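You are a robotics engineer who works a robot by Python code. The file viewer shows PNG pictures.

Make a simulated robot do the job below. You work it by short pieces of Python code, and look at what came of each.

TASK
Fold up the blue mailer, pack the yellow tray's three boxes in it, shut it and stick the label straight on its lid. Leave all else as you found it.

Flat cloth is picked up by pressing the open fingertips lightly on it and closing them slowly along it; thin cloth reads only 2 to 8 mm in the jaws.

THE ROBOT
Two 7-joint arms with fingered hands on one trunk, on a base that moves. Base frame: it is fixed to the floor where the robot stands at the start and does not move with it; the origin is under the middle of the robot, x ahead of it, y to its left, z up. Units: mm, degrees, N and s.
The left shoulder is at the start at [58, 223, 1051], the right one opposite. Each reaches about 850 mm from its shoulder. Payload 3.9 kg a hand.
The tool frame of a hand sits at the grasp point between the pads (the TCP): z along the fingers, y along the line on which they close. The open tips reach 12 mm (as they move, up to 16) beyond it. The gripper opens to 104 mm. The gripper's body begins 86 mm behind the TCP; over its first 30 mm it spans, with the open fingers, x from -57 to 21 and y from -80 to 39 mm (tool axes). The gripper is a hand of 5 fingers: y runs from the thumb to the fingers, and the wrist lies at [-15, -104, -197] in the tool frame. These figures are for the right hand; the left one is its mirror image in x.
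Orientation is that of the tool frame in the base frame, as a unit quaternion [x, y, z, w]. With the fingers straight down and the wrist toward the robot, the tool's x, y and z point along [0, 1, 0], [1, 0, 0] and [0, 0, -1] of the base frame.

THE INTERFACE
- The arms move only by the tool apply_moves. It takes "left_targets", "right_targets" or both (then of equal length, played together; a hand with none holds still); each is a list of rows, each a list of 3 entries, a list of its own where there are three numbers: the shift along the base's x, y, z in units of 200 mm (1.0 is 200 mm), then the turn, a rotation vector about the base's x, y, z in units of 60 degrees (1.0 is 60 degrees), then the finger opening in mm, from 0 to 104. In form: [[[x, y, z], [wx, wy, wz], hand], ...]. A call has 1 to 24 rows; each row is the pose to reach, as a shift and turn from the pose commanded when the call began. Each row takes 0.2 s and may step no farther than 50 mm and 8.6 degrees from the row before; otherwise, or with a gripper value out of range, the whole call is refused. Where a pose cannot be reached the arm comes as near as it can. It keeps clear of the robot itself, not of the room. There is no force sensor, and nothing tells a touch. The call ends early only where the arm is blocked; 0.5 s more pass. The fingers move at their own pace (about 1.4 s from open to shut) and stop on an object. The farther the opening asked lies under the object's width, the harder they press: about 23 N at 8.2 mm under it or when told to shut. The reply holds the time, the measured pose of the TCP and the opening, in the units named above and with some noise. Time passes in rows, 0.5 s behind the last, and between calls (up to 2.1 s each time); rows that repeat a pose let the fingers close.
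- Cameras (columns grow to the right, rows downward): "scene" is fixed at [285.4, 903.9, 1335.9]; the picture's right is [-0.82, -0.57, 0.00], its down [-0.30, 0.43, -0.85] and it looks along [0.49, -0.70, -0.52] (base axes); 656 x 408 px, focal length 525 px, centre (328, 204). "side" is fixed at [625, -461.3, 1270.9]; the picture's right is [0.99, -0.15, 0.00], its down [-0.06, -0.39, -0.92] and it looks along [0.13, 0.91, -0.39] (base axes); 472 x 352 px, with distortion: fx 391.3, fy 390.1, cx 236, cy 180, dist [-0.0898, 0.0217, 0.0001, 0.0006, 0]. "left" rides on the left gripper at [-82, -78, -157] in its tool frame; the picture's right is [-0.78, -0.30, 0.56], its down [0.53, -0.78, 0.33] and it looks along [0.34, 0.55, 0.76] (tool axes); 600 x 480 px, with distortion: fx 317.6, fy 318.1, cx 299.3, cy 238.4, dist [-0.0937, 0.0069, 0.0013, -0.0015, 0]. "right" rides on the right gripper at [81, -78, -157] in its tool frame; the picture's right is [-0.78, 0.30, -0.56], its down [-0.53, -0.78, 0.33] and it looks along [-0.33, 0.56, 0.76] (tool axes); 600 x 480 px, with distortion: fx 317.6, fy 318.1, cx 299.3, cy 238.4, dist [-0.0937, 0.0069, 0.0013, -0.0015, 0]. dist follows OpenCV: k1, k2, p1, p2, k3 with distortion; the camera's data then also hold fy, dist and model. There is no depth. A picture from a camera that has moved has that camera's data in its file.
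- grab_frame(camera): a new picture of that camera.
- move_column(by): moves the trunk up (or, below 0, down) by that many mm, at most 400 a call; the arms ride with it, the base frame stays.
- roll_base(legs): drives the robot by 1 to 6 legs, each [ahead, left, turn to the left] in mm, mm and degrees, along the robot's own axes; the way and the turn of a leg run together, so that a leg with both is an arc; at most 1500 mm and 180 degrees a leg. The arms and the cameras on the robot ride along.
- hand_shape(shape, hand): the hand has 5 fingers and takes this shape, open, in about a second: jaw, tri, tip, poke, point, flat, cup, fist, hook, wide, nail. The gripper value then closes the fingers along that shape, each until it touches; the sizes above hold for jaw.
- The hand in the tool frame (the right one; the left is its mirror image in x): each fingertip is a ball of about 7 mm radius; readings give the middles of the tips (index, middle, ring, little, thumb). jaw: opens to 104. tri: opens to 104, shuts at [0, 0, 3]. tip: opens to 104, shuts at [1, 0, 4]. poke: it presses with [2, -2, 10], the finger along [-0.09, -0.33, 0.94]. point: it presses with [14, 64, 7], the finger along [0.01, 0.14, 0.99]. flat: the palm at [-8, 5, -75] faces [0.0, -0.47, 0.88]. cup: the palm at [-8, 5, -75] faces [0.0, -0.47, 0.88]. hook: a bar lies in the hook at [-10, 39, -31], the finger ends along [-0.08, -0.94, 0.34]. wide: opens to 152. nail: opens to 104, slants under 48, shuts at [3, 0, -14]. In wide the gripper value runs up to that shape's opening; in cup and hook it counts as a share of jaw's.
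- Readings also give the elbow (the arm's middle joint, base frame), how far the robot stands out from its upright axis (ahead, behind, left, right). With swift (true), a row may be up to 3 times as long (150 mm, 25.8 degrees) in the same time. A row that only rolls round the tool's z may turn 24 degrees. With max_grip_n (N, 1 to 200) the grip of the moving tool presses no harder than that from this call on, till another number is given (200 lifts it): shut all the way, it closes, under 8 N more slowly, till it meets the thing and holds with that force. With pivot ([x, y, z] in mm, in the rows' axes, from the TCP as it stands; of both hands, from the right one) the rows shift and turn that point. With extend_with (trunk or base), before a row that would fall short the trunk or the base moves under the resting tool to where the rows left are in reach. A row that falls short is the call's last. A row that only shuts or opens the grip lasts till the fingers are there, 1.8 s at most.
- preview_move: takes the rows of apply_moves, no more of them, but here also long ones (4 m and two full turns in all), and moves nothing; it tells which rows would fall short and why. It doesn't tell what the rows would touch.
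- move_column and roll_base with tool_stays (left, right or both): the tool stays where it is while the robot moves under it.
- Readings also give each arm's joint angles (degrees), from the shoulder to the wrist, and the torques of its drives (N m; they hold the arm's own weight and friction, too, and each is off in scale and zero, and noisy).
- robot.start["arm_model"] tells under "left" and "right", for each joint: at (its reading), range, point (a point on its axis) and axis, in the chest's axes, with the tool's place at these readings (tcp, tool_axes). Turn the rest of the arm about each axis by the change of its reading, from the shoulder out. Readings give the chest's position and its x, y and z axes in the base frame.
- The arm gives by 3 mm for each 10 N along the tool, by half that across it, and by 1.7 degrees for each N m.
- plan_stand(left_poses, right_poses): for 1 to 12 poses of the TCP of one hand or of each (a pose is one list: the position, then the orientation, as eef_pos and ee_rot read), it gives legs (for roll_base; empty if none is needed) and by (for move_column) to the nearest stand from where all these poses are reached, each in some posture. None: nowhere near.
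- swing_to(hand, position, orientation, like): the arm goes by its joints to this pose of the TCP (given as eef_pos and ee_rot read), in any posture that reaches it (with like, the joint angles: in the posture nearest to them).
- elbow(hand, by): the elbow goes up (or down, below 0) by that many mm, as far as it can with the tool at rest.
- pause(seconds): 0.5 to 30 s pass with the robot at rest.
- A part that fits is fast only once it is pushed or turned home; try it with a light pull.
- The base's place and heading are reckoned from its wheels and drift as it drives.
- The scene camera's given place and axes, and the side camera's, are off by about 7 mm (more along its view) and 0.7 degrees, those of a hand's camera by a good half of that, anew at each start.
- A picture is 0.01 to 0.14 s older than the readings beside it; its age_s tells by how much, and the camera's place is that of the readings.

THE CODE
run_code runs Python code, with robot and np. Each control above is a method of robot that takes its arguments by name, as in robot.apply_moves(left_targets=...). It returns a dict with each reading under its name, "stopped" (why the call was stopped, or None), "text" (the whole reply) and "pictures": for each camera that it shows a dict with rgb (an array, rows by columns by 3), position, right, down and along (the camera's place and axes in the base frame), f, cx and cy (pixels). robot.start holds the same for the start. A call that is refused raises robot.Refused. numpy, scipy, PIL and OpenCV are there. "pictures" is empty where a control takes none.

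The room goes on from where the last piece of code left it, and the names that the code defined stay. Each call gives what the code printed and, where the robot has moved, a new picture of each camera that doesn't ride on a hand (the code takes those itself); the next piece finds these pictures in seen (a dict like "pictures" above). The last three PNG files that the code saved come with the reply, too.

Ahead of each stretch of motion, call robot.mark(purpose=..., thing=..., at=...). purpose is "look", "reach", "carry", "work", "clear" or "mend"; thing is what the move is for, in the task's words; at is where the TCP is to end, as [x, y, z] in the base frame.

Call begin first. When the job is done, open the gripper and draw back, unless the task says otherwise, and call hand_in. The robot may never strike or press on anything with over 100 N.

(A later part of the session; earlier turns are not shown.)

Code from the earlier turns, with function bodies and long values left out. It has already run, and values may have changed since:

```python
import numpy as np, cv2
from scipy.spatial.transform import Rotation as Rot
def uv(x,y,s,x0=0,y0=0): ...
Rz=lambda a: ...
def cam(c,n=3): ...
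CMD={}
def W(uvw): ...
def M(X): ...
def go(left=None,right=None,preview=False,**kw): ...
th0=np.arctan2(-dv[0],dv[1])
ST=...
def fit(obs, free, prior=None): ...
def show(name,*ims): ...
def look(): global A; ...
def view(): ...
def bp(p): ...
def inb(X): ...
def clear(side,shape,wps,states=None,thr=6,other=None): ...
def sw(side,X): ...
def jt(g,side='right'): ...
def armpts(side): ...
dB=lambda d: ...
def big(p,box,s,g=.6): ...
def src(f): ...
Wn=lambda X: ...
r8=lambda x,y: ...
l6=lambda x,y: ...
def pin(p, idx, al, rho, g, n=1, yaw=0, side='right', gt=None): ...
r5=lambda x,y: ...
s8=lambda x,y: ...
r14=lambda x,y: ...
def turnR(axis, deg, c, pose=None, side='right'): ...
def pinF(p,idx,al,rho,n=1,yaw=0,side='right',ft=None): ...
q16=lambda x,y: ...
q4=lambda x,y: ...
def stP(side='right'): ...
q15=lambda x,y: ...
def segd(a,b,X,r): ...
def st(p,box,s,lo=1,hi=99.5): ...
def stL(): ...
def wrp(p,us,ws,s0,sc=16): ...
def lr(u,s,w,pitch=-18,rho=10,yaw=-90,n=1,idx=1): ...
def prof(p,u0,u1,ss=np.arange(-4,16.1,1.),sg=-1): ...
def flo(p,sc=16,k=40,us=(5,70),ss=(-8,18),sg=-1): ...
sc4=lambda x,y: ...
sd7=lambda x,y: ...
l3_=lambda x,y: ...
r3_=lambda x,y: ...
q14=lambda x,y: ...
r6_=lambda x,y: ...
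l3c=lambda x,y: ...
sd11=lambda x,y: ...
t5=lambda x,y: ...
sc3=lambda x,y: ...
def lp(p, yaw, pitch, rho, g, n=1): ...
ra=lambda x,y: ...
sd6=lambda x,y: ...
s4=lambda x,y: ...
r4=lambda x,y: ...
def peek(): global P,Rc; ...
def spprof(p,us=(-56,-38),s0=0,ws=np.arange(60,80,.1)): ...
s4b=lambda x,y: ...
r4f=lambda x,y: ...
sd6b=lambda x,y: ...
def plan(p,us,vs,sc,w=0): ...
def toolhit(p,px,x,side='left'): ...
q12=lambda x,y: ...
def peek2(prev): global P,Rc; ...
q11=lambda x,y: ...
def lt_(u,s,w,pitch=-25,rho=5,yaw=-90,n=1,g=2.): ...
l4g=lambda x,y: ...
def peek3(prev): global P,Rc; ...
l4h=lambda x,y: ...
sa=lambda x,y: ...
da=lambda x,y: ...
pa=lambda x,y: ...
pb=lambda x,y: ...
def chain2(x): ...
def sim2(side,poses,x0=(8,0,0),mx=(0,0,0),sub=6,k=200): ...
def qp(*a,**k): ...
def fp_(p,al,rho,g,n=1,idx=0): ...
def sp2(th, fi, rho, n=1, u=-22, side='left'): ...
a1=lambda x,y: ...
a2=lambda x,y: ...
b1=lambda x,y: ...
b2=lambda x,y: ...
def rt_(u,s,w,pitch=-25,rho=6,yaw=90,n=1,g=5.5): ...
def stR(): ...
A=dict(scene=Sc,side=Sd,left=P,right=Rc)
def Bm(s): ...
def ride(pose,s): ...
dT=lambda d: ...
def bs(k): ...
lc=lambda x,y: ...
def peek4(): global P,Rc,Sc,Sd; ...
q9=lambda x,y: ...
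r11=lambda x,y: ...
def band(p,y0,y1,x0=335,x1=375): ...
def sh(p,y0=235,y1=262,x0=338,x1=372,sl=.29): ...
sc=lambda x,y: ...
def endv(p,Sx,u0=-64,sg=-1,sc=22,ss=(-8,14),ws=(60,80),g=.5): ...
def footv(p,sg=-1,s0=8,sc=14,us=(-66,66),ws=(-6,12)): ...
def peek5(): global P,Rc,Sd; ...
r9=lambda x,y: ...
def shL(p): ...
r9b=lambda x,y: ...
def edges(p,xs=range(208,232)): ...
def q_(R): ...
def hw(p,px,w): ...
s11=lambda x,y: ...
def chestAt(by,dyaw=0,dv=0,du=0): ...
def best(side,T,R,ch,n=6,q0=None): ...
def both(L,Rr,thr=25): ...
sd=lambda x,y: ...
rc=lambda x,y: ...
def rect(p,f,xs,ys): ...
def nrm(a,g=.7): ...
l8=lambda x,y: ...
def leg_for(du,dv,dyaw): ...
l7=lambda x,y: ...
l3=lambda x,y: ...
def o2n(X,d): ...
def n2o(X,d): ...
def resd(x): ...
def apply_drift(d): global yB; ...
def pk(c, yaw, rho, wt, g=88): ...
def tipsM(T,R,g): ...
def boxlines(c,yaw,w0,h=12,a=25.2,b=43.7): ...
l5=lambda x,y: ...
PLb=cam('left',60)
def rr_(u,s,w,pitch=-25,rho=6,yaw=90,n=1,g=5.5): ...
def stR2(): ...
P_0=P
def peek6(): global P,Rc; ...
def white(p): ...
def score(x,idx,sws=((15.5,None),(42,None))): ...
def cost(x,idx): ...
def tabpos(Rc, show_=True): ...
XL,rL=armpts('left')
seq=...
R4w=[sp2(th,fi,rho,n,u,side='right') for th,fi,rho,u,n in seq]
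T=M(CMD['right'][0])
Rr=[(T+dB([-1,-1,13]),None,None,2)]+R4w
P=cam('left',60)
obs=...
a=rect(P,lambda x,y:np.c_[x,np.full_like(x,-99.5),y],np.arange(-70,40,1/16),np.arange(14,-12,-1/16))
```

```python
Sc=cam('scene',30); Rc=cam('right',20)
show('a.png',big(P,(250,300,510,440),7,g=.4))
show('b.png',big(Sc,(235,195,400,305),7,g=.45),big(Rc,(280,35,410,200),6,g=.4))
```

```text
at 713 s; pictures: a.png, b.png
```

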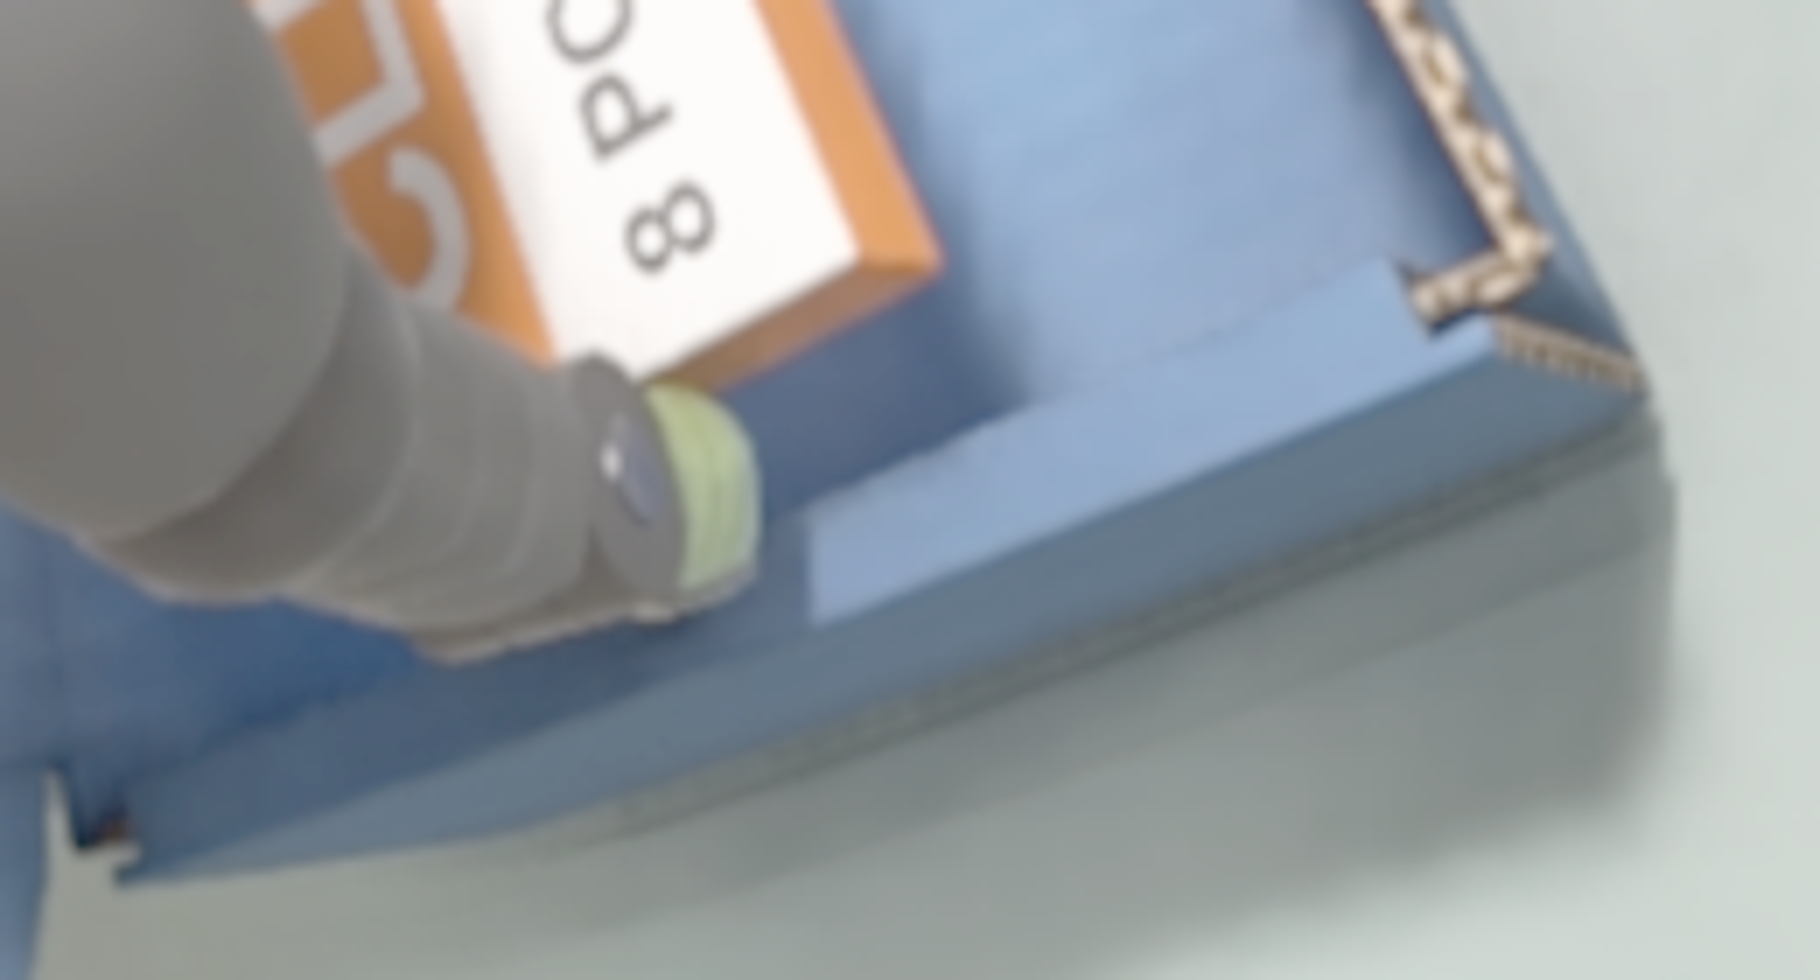

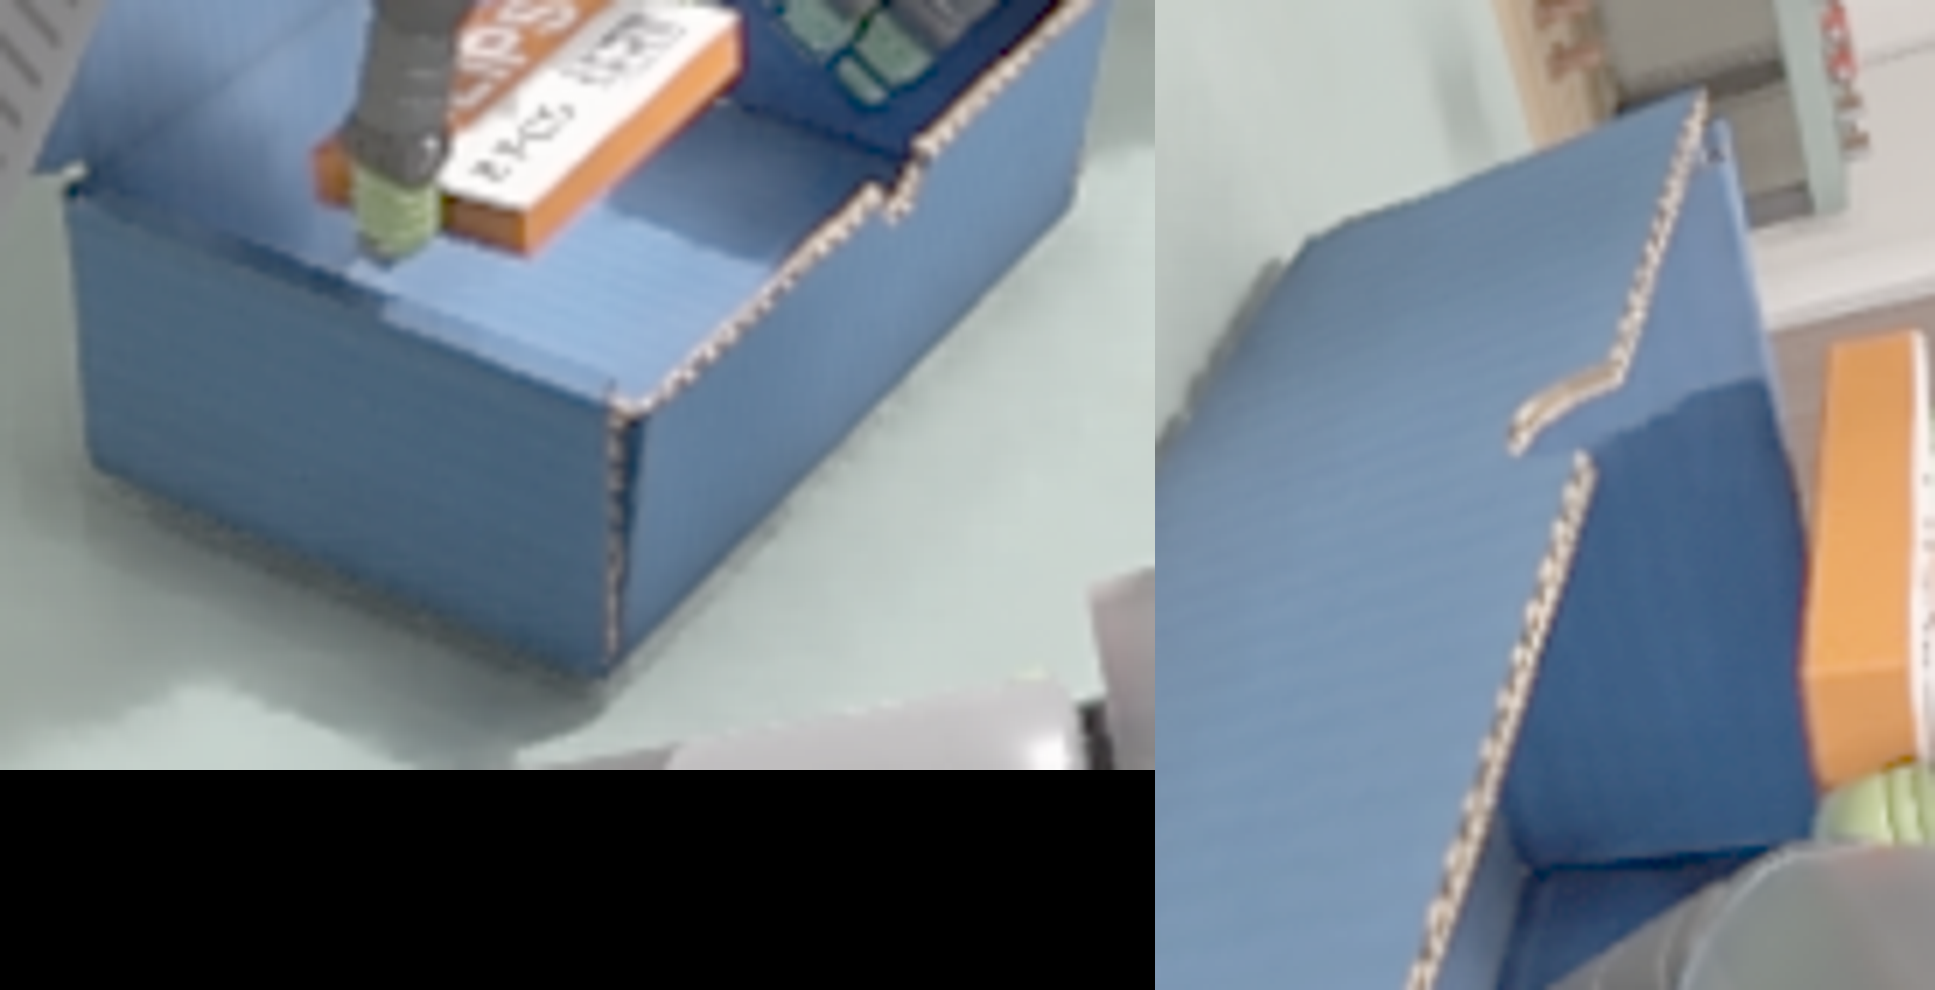

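```python
lp=lambda x,y:uv(x,y,7,250,300); sp_=lambda x,y:uv(x,y,7,235,195); rp_=lambda x,y:uv(x-1155,y,6,280,35)
obs=[(A['scene'],a1(481,158),'dustR',(236,-155.3)),(Sc,sp_(606,678),'base',(-68,107,-2)),(Sc,sp_(92,468),'base',(68,107,-2)),(Sc,sp_(1075,205),'base',(-68,-107,-2)),(Sc,sp_(630,412),'front',(-134,104.5)),
(A['side'],a2(1348,610),'outR',(-68,-107,-2)),(A['side'],a2(1583,582),'outR',(68,-107,-2)),(P,b1(544,168),'front',(-134,-104.5)),(P,b1(217,200),'dustR',(236,-155.3)),(P,lp(1530,255),'front',(-134,104.5)),(P,lp(1648,398),'base',(-68,107,-2)),
(Rc,b2(1293,375),'base',(-68,-107,-2)),(Rc,rp_(1703,90),'front',(-134,104.5)),(Rc,rp_(1310,238),'base',(-68,107,-2))]
fit(obs,['u','v','yaw','roll','w','front','back']); yB=ST['yaw']; stP()
def lin(a): return (np.clip(a,0,255)/255.)**2.2
def white(p,y0=14,y1=-10,B=None,v=-99.5):
    a=lin(rect(p,lambda x,y:np.c_[x,np.full_like(x,v),y],np.arange(-60,0,.25),np.arange(y0,y1,-.25)))
    t=a[:,72:128].mean(1); n=np.concatenate([a[:,24:44],a[:,165:200]],1).mean(1); d=(t-n)[:,0]; i=d.argmax()
    ex=d[max(0,i-14):i+15].sum()*.25; ref=n[max(0,i-24):max(1,i-12),2].mean(); print('white/wall',round(ex/ref,2),'at w',y0-i*.25,'ref',round(ref*1000,1)); return ex/ref
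white(P); keep=dict(ST); ST.update(u=31.2,v=-6.8,yaw=.8,roll=0,w=0); white(P_0); white(PLb); ST.update(keep)
```

```text
{'u': 28.0, 'v': -0.7, 'yaw': -2.0, 'roll': 2.4, 'w': 4.6, 'front': 85.7, 'back': 84.7} res [[-1.0, 1.0], [0.1, -0.1], [-1.1, -0.8], [-1.1, 1.0], [1.5, -0.9], [0.6, -0.8], [-0.2, -0.5], [0.4, -0.6], [0.4, -0.3], [0.7, 0.6], [1.1, -2.3], [0.4, -0.3], [0.4, 4.3], [0.0, 1.9]]
[[-15.5, 11.3, 29.4], [-1.8, 11.1, 38.8], [11.5, 11.4, 49.4], [17.8, 12.7, 67.9], [-12.3, -8.5, 31.5]] [[5.6, 12.1, 3.1], [-10.9, 11.6, 2.4], [-27.8, 11.8, 0.5], [-43.0, 13.8, -11.7], [2.1, -7.7, 1.5]]
F (array([-2.8, -3.5, 11.7]), array([-2. ,  0.7,  1.3,  1. , -0.2,  0.5,  0.1]))
white/wall 0.38 at w 3.5 ref 6.1
white/wall 0.4 at w 1.25 ref 12.0
white/wall 0.46 at w -1.5 ref 14.1
at 713 s; pictures: none, as the robot has not moved
```

```python
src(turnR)
cur=(M(CMD['right'][0]),CMD['right'][1])
def rot_about(pose,axisM,deg,ptM):
    Rm_=Rot.from_rotvec(np.array(axisM,float)*np.radians(deg)).as_matrix()
    return Rm_@(pose[0]-ptM)+ptM, Rz(th0)@Rm_@Rz(th0).T@pose[1]
ax=dB([1,0,0]); ax=ax/np.linalg.norm(ax)
p1=rot_about(cur,ax,-2.8,bp([0,-107,-2]))
ST.update(roll=0,w=0)
p2=rot_about(p1,ax,-6.5,bp([0,-105.5,30])); p2=(p2[0]+[0,0,-5],p2[1])
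robot.mark(purpose='work',thing='blue mailer right side wall: draw the inner wall down into its slots',at=[float(x) for x in W(p2[0])])
go(right=[p1+(None,2),p2+(None,4)],max_grip_n=18); stP()
P=cam('left',60); white(P)
def footview(P):
    a=rect(P,lambda x,y:np.c_[x,np.full_like(x,-99.5),y],np.arange(-75,40,1/9),np.arange(90,-12,-1/9)); return nrm(a,.4)
show('a.png',footview(P),big(cam('right',10),(190,150,400,370),4,g=.4))
```

```text
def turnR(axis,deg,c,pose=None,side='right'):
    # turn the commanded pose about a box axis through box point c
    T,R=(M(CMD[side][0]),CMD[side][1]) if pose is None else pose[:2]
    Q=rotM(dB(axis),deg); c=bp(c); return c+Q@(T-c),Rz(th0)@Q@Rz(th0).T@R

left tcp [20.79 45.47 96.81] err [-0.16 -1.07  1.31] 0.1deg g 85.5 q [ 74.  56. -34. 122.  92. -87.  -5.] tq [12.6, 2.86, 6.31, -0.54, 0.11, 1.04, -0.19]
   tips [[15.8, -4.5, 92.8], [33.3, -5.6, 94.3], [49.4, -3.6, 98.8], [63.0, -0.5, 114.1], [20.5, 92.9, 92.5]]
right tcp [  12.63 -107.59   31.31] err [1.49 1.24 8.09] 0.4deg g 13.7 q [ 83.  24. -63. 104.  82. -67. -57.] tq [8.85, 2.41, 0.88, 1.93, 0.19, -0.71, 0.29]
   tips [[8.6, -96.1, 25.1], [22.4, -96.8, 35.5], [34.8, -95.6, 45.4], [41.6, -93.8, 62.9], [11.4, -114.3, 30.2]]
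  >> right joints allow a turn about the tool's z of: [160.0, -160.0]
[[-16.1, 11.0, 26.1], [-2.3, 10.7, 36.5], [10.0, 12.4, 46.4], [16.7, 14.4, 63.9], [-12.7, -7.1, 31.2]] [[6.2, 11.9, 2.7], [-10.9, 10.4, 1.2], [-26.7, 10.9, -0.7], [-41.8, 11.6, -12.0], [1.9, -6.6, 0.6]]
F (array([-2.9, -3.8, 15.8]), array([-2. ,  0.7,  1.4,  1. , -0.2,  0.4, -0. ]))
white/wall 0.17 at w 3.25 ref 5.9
at 715 s; pictures: scene, side, a.png
```

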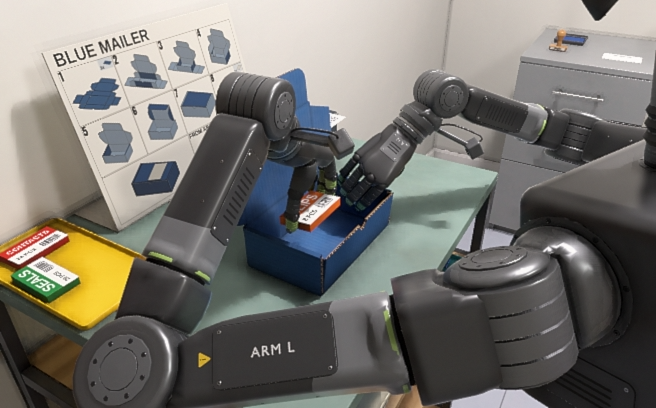

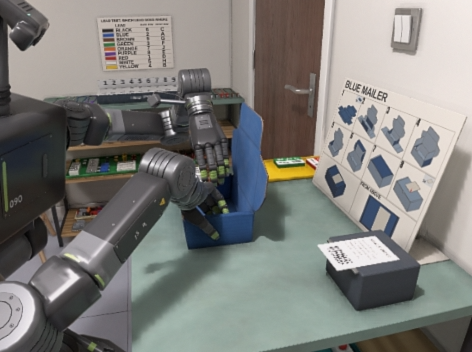

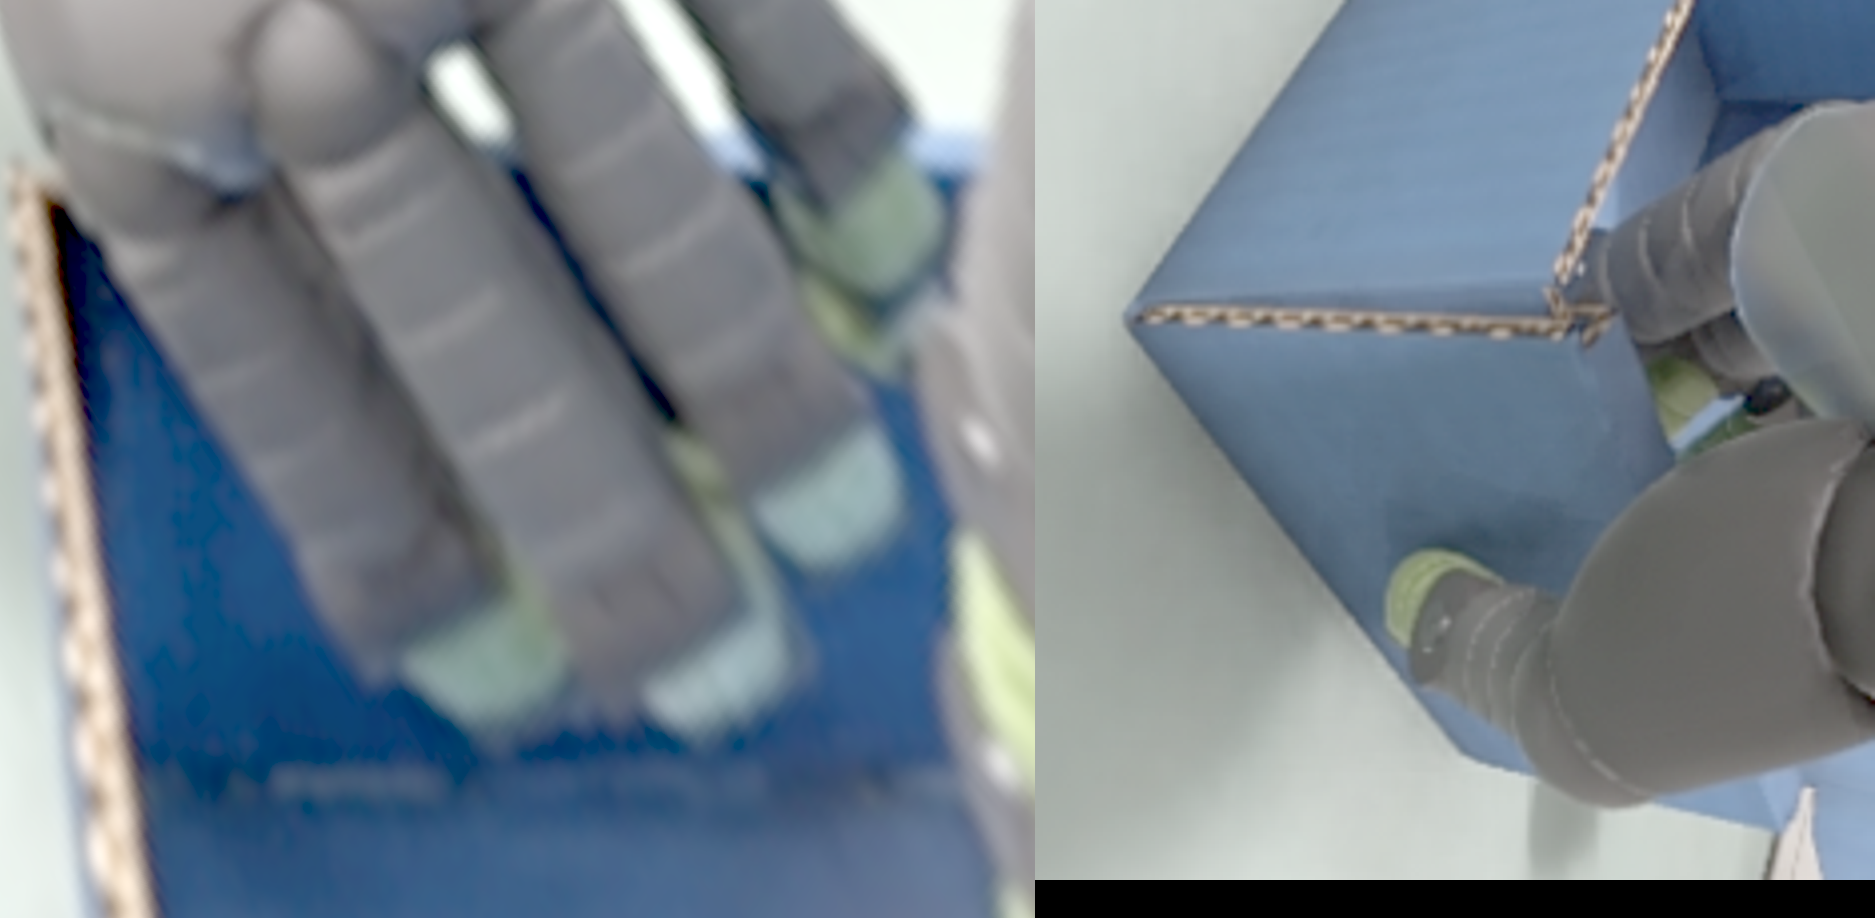

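```python
p3=turnR([1,0,0],-4.5,[0,-105.5,28]); p3=(p3[0]+dB([0,.5,-6]),p3[1])
go(right=[p3+(None,4)],max_grip_n=22); stP()
P=cam('left',60); white(P)
show('a.png',footview(P),big(cam('right',10),(190,150,400,370),4,g=.4))
```

```text
left tcp [20.93 45.86 95.61] err [-0.02 -0.68  0.11] 0.1deg g 85.6 q [ 74.  56. -34. 122.  92. -87.  -6.] tq [12.75, 3.07, 6.11, -0.33, 0.13, 1.06, -0.16]
   tips [[16.0, -4.2, 91.6], [33.4, -5.2, 93.1], [49.5, -3.2, 97.6], [63.1, -0.1, 112.9], [20.6, 93.3, 91.3]]
right tcp [  11.65 -107.3    28.21] err [ 0.5   1.39 10.73] 0.8deg g 13.1 q [ 85.  23. -65. 104.  80. -70. -55.] tq [6.54, 1.17, -2.33, 0.98, 0.33, -1.04, 0.38]
   tips [[9.5, -96.7, 22.9], [22.7, -96.2, 31.2], [33.6, -95.1, 41.8], [41.6, -91.5, 58.8], [12.0, -114.2, 27.9]]
  >> right joints allow a turn about the tool's z of: [160.0, -160.0]
[[-15.2, 10.4, 23.9], [-2.1, 11.4, 32.2], [8.8, 12.8, 42.8], [16.7, 16.7, 59.8], [-12.1, -7.0, 28.9]] [[3.7, 11.2, 2.3], [-11.8, 10.5, 2.2], [-26.7, 10.0, -1.1], [-42.7, 11.3, -11.5], [0.4, -6.8, 1.1]]
F (array([-6.1, -6.5, 23.4]), array([-1.2,  0.3,  1. ,  0.7, -0.2,  0.1,  0. ]))
white/wall -0.15 at w 3.0 ref 10.7
at 716 s; pictures: scene, side, a.png
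```

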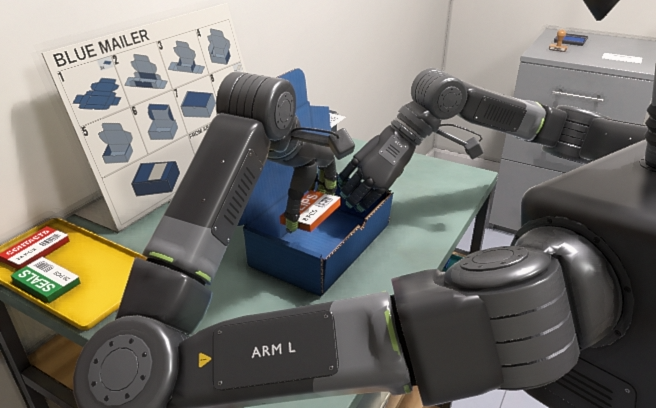

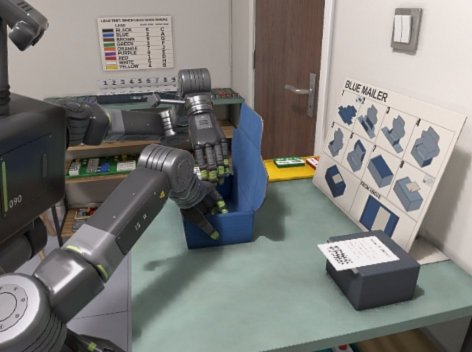

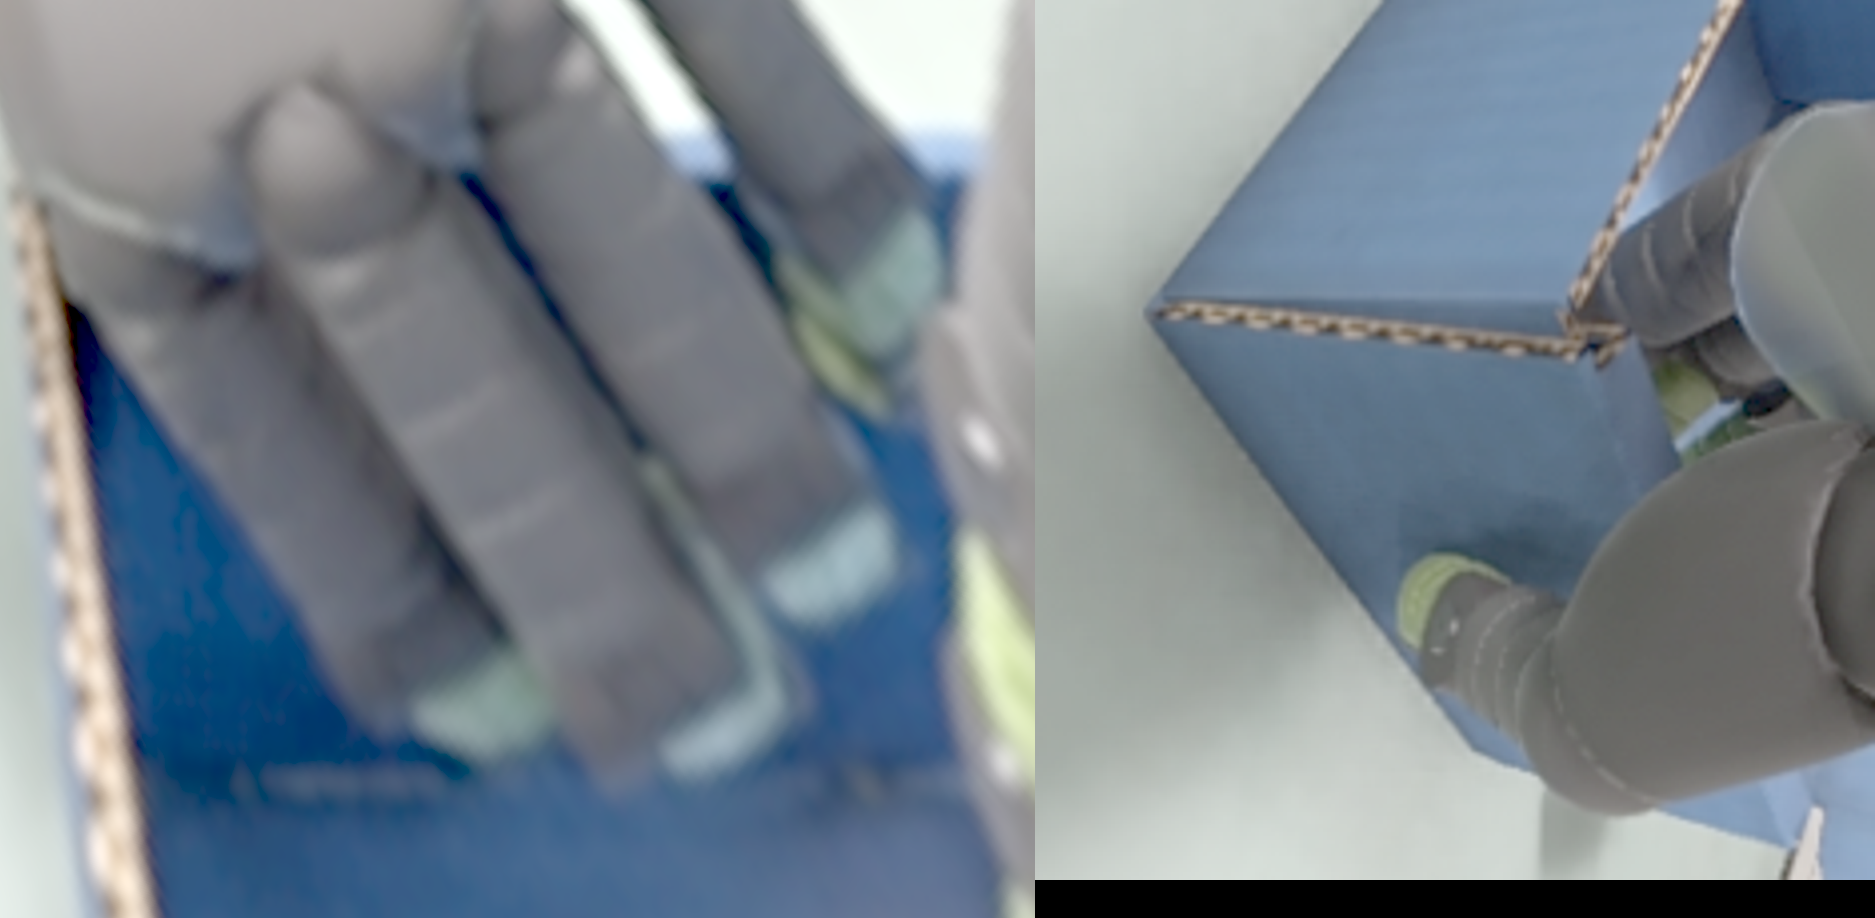

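```python
T=M(CMD['right'][0])
robot.mark(purpose='work',thing='blue mailer right side wall: check that the tabs hold',at=[float(x) for x in W(T+[0,0,9])])
go(right=[(T+dB([0,0,3]),None,24.,2),(T+dB([1,-.5,10]),None,24.,2)]); stP()
P=cam('left',80); white(P); P_1=P
show('a.png',footview(P),big(cam('right',10),(190,150,400,370),4,g=.4))
```

```text
left tcp [21.48 46.52 94.61] err [ 0.53 -0.03 -0.89] 0.1deg g 85.6 q [ 74.  56. -34. 122.  92. -87.  -5.] tq [12.68, 3.35, 6.33, -0.12, 0.11, 1.05, -0.17]
   tips [[16.5, -3.5, 90.6], [34.0, -4.6, 92.1], [50.0, -3.2, 96.4], [63.7, 0.6, 111.9], [21.2, 94.0, 90.3]]
right tcp [  12.3  -107.96   28.51] err [0.17 1.26 1.03] 0.4deg g 23.3 q [ 86.  22. -65. 103.  80. -71. -55.] tq [15.78, 1.07, 6.21, 2.5, 0.04, 0.88, 0.07]
   tips [[9.0, -90.5, 19.9], [23.6, -88.6, 28.1], [35.3, -86.8, 39.6], [42.2, -82.5, 56.8], [15.4, -127.6, 29.1]]
  >> right joints allow a turn about the tool's z of: [160.0, -160.0]
[[-15.9, 16.5, 20.9], [-1.4, 18.9, 29.1], [10.2, 21.2, 40.6], [17.0, 25.7, 57.8], [-8.2, -20.3, 30.1]] [[5.7, 18.5, 3.7], [-11.1, 19.0, 4.0], [-27.1, 19.1, 0.1], [-42.2, 20.8, -11.4], [-1.3, -19.6, 3.3]]
F (array([-3. , -2.8,  2.5]), array([-1. ,  0.1,  0.9,  0.4, -0.2,  0. , -0. ]))
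white/wall -0.04 at w -9.0 ref 15.0
at 718 s; pictures: scene, side, a.png
```

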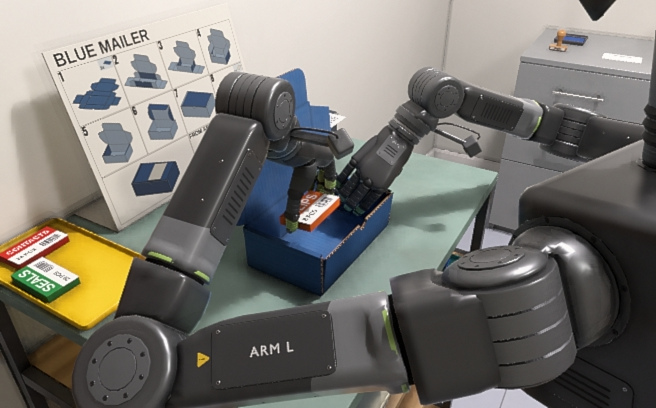

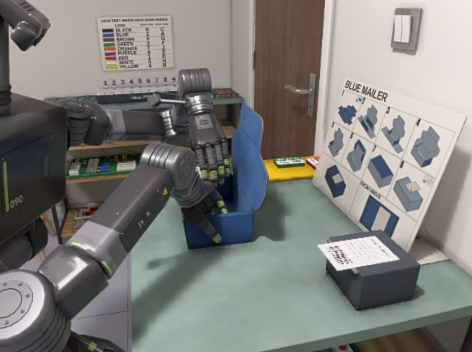

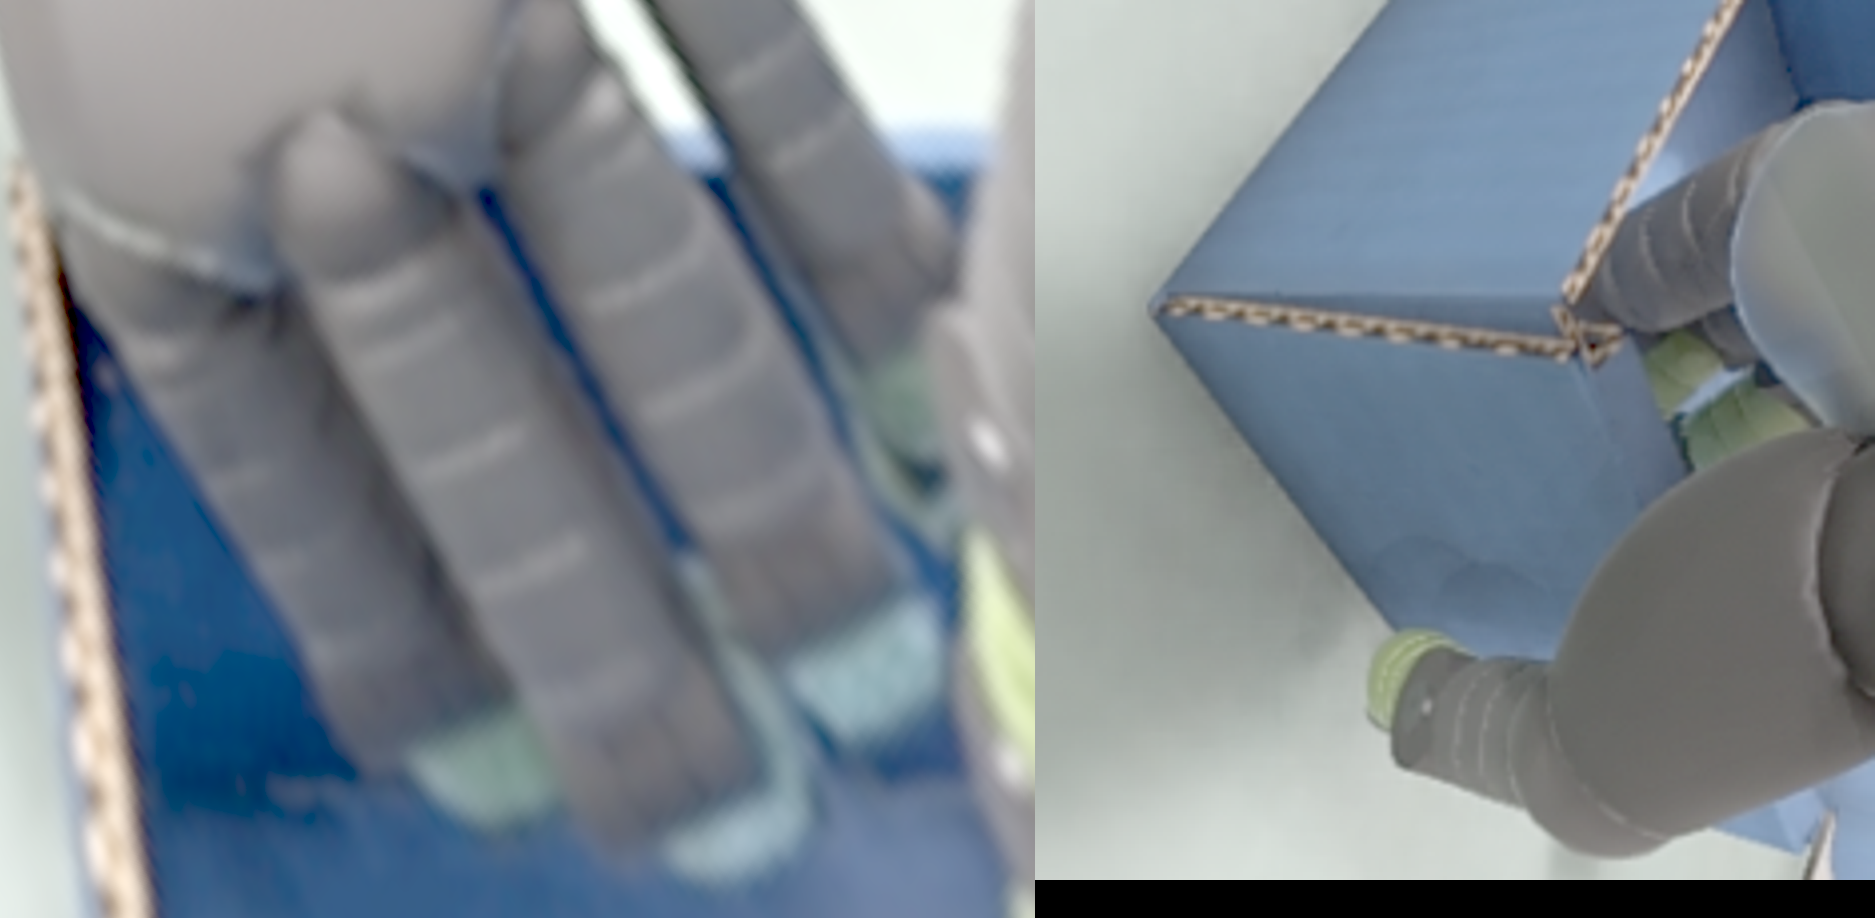

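```python
ST.update(u=26.5,v=-.5,yaw=-2,spR=84,inR=96)
T=M(CMD['right'][0]); p4=turnR([1,0,0],9,[0,-105.5,28])
Rr=[(T+dB([1,0,5]),None,45.,1),(p4[0]+dB([0,0,30]),p4[1],56.,2),(p4[0]+dB([-6,-6,72]),None,56.,2),(p4[0]+dB([-25,-60,100]),None,56.,2)]
XL,rL=armpts('left'); clear('right','jaw',Rr,None,thr=9,other=(XL,rL))
robot.mark(purpose='clear',thing='blue mailer right side wall',at=[float(x) for x in W(Rr[-1][0])])
go(right=Rr); P=cam('left',80); white(P); P_2=P
show('a.png',footview(P),big(P,(250,95,390,240),6,g=.35))
```

```text
0 wp 0 {'inR': (3.1, 'i2')}
1 wp 1 {}
2 wp 1 {}
3 wp 2 {}
4 wp 2 {}
5 wp 3 {}
6 wp 3 {}
left tcp [21.68 46.5  94.11] err [ 0.73 -0.05 -1.39] 0.1deg g 86.0 q [ 74.  56. -34. 122.  92. -87.  -5.] tq [13.54, 3.6, 6.01, -0.17, 0.14, 1.0, -0.14]
   tips [[16.7, -3.5, 90.1], [34.2, -4.6, 91.6], [49.4, -3.6, 96.6], [63.9, 0.5, 111.3], [21.4, 93.9, 89.8]]
right tcp [ -16.35 -169.54  125.11] err [-1.43 -1.34 -1.81] 0.5deg g 54.2 q [ 89.  32. -52. 104.  98. -76. -60.] tq [16.16, 1.8, 5.86, 2.19, 0.1, 0.91, 0.21]
   tips [[-19.7, -134.9, 118.5], [-5.3, -134.1, 128.2], [6.4, -133.8, 139.1], [12.9, -131.9, 158.6], [-14.3, -204.8, 122.7]]
  >> right joints allow a turn about the tool's z of: [130.0, -140.0]
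white/wall 0.36 at w 2.25 ref 10.2
at 720 s; pictures: scene, side, a.png
```

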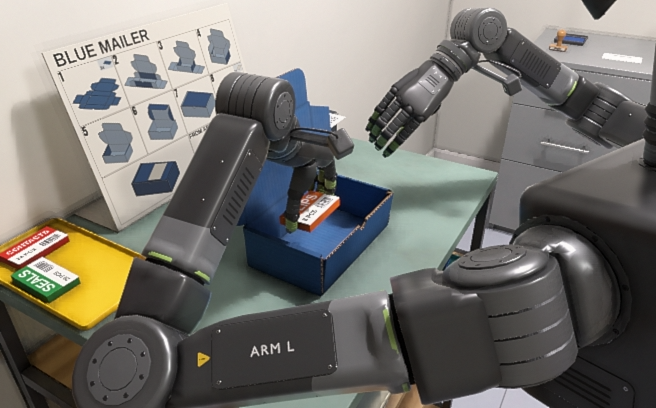

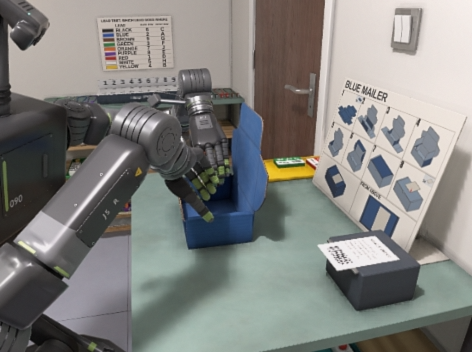

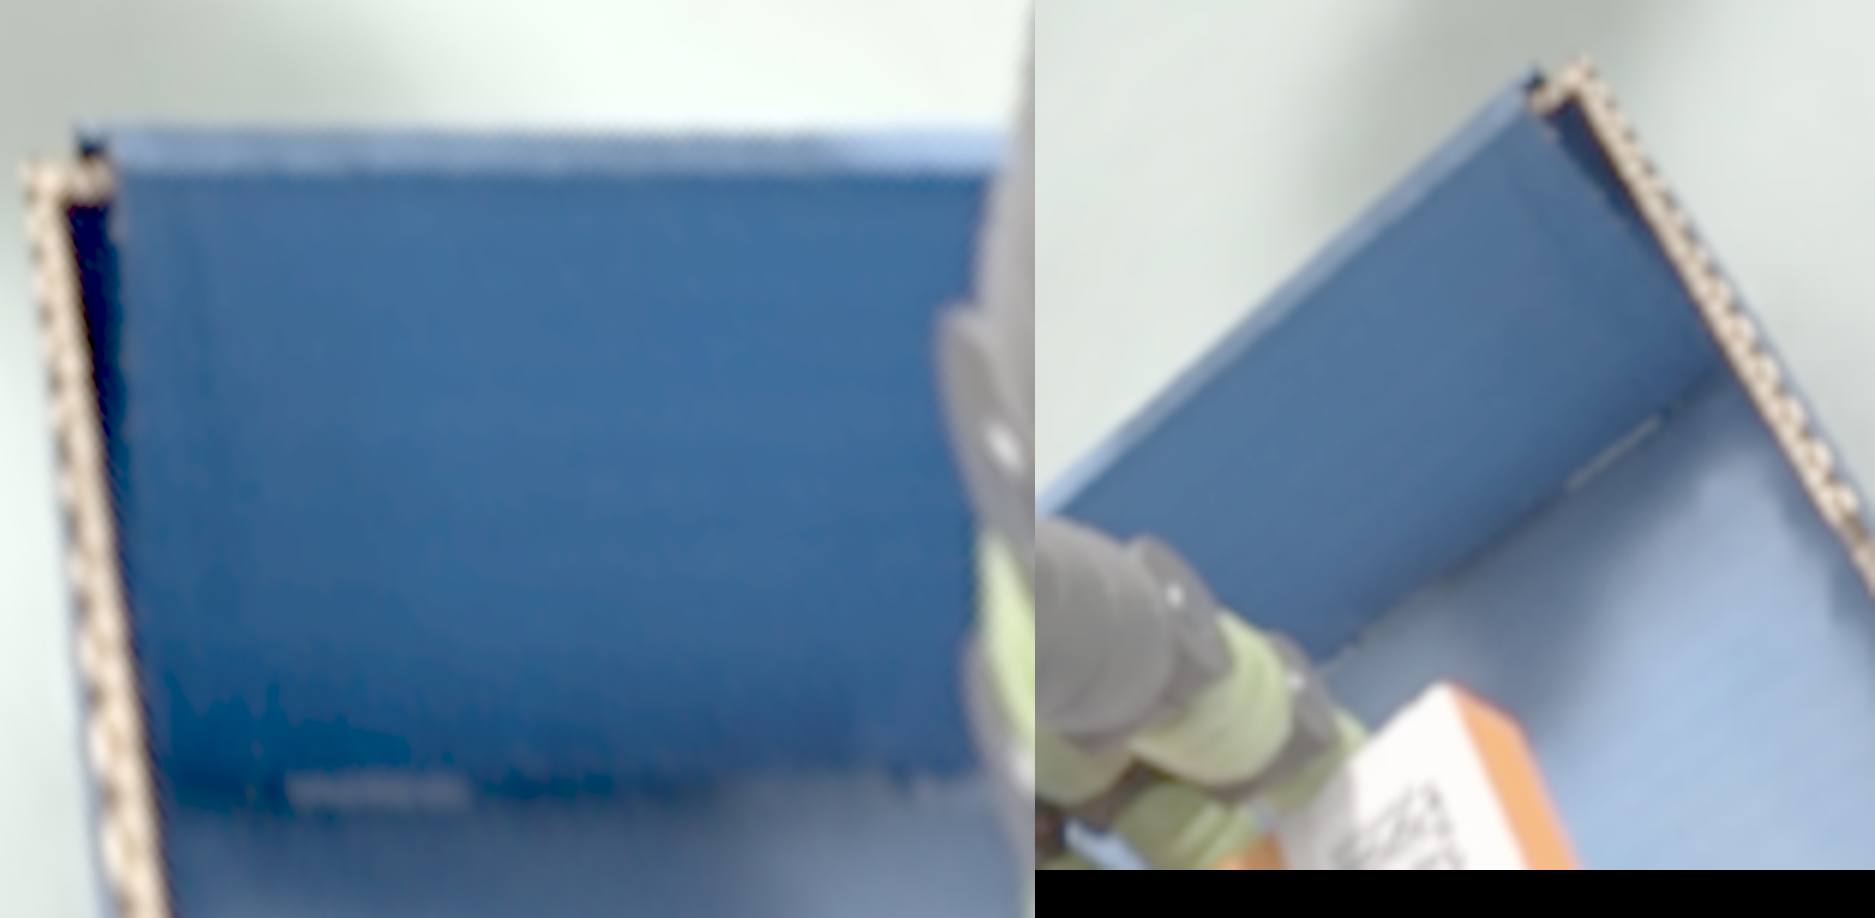

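```python
look(); Rc=cam('right',80); Sc=cam('scene',60); Sd=cam('side',60)
show('l.png',big(Rc,(120,60,400,330),5,g=.45))
```

```text
at 720 s; pictures: a.png, b.png, l.png
```

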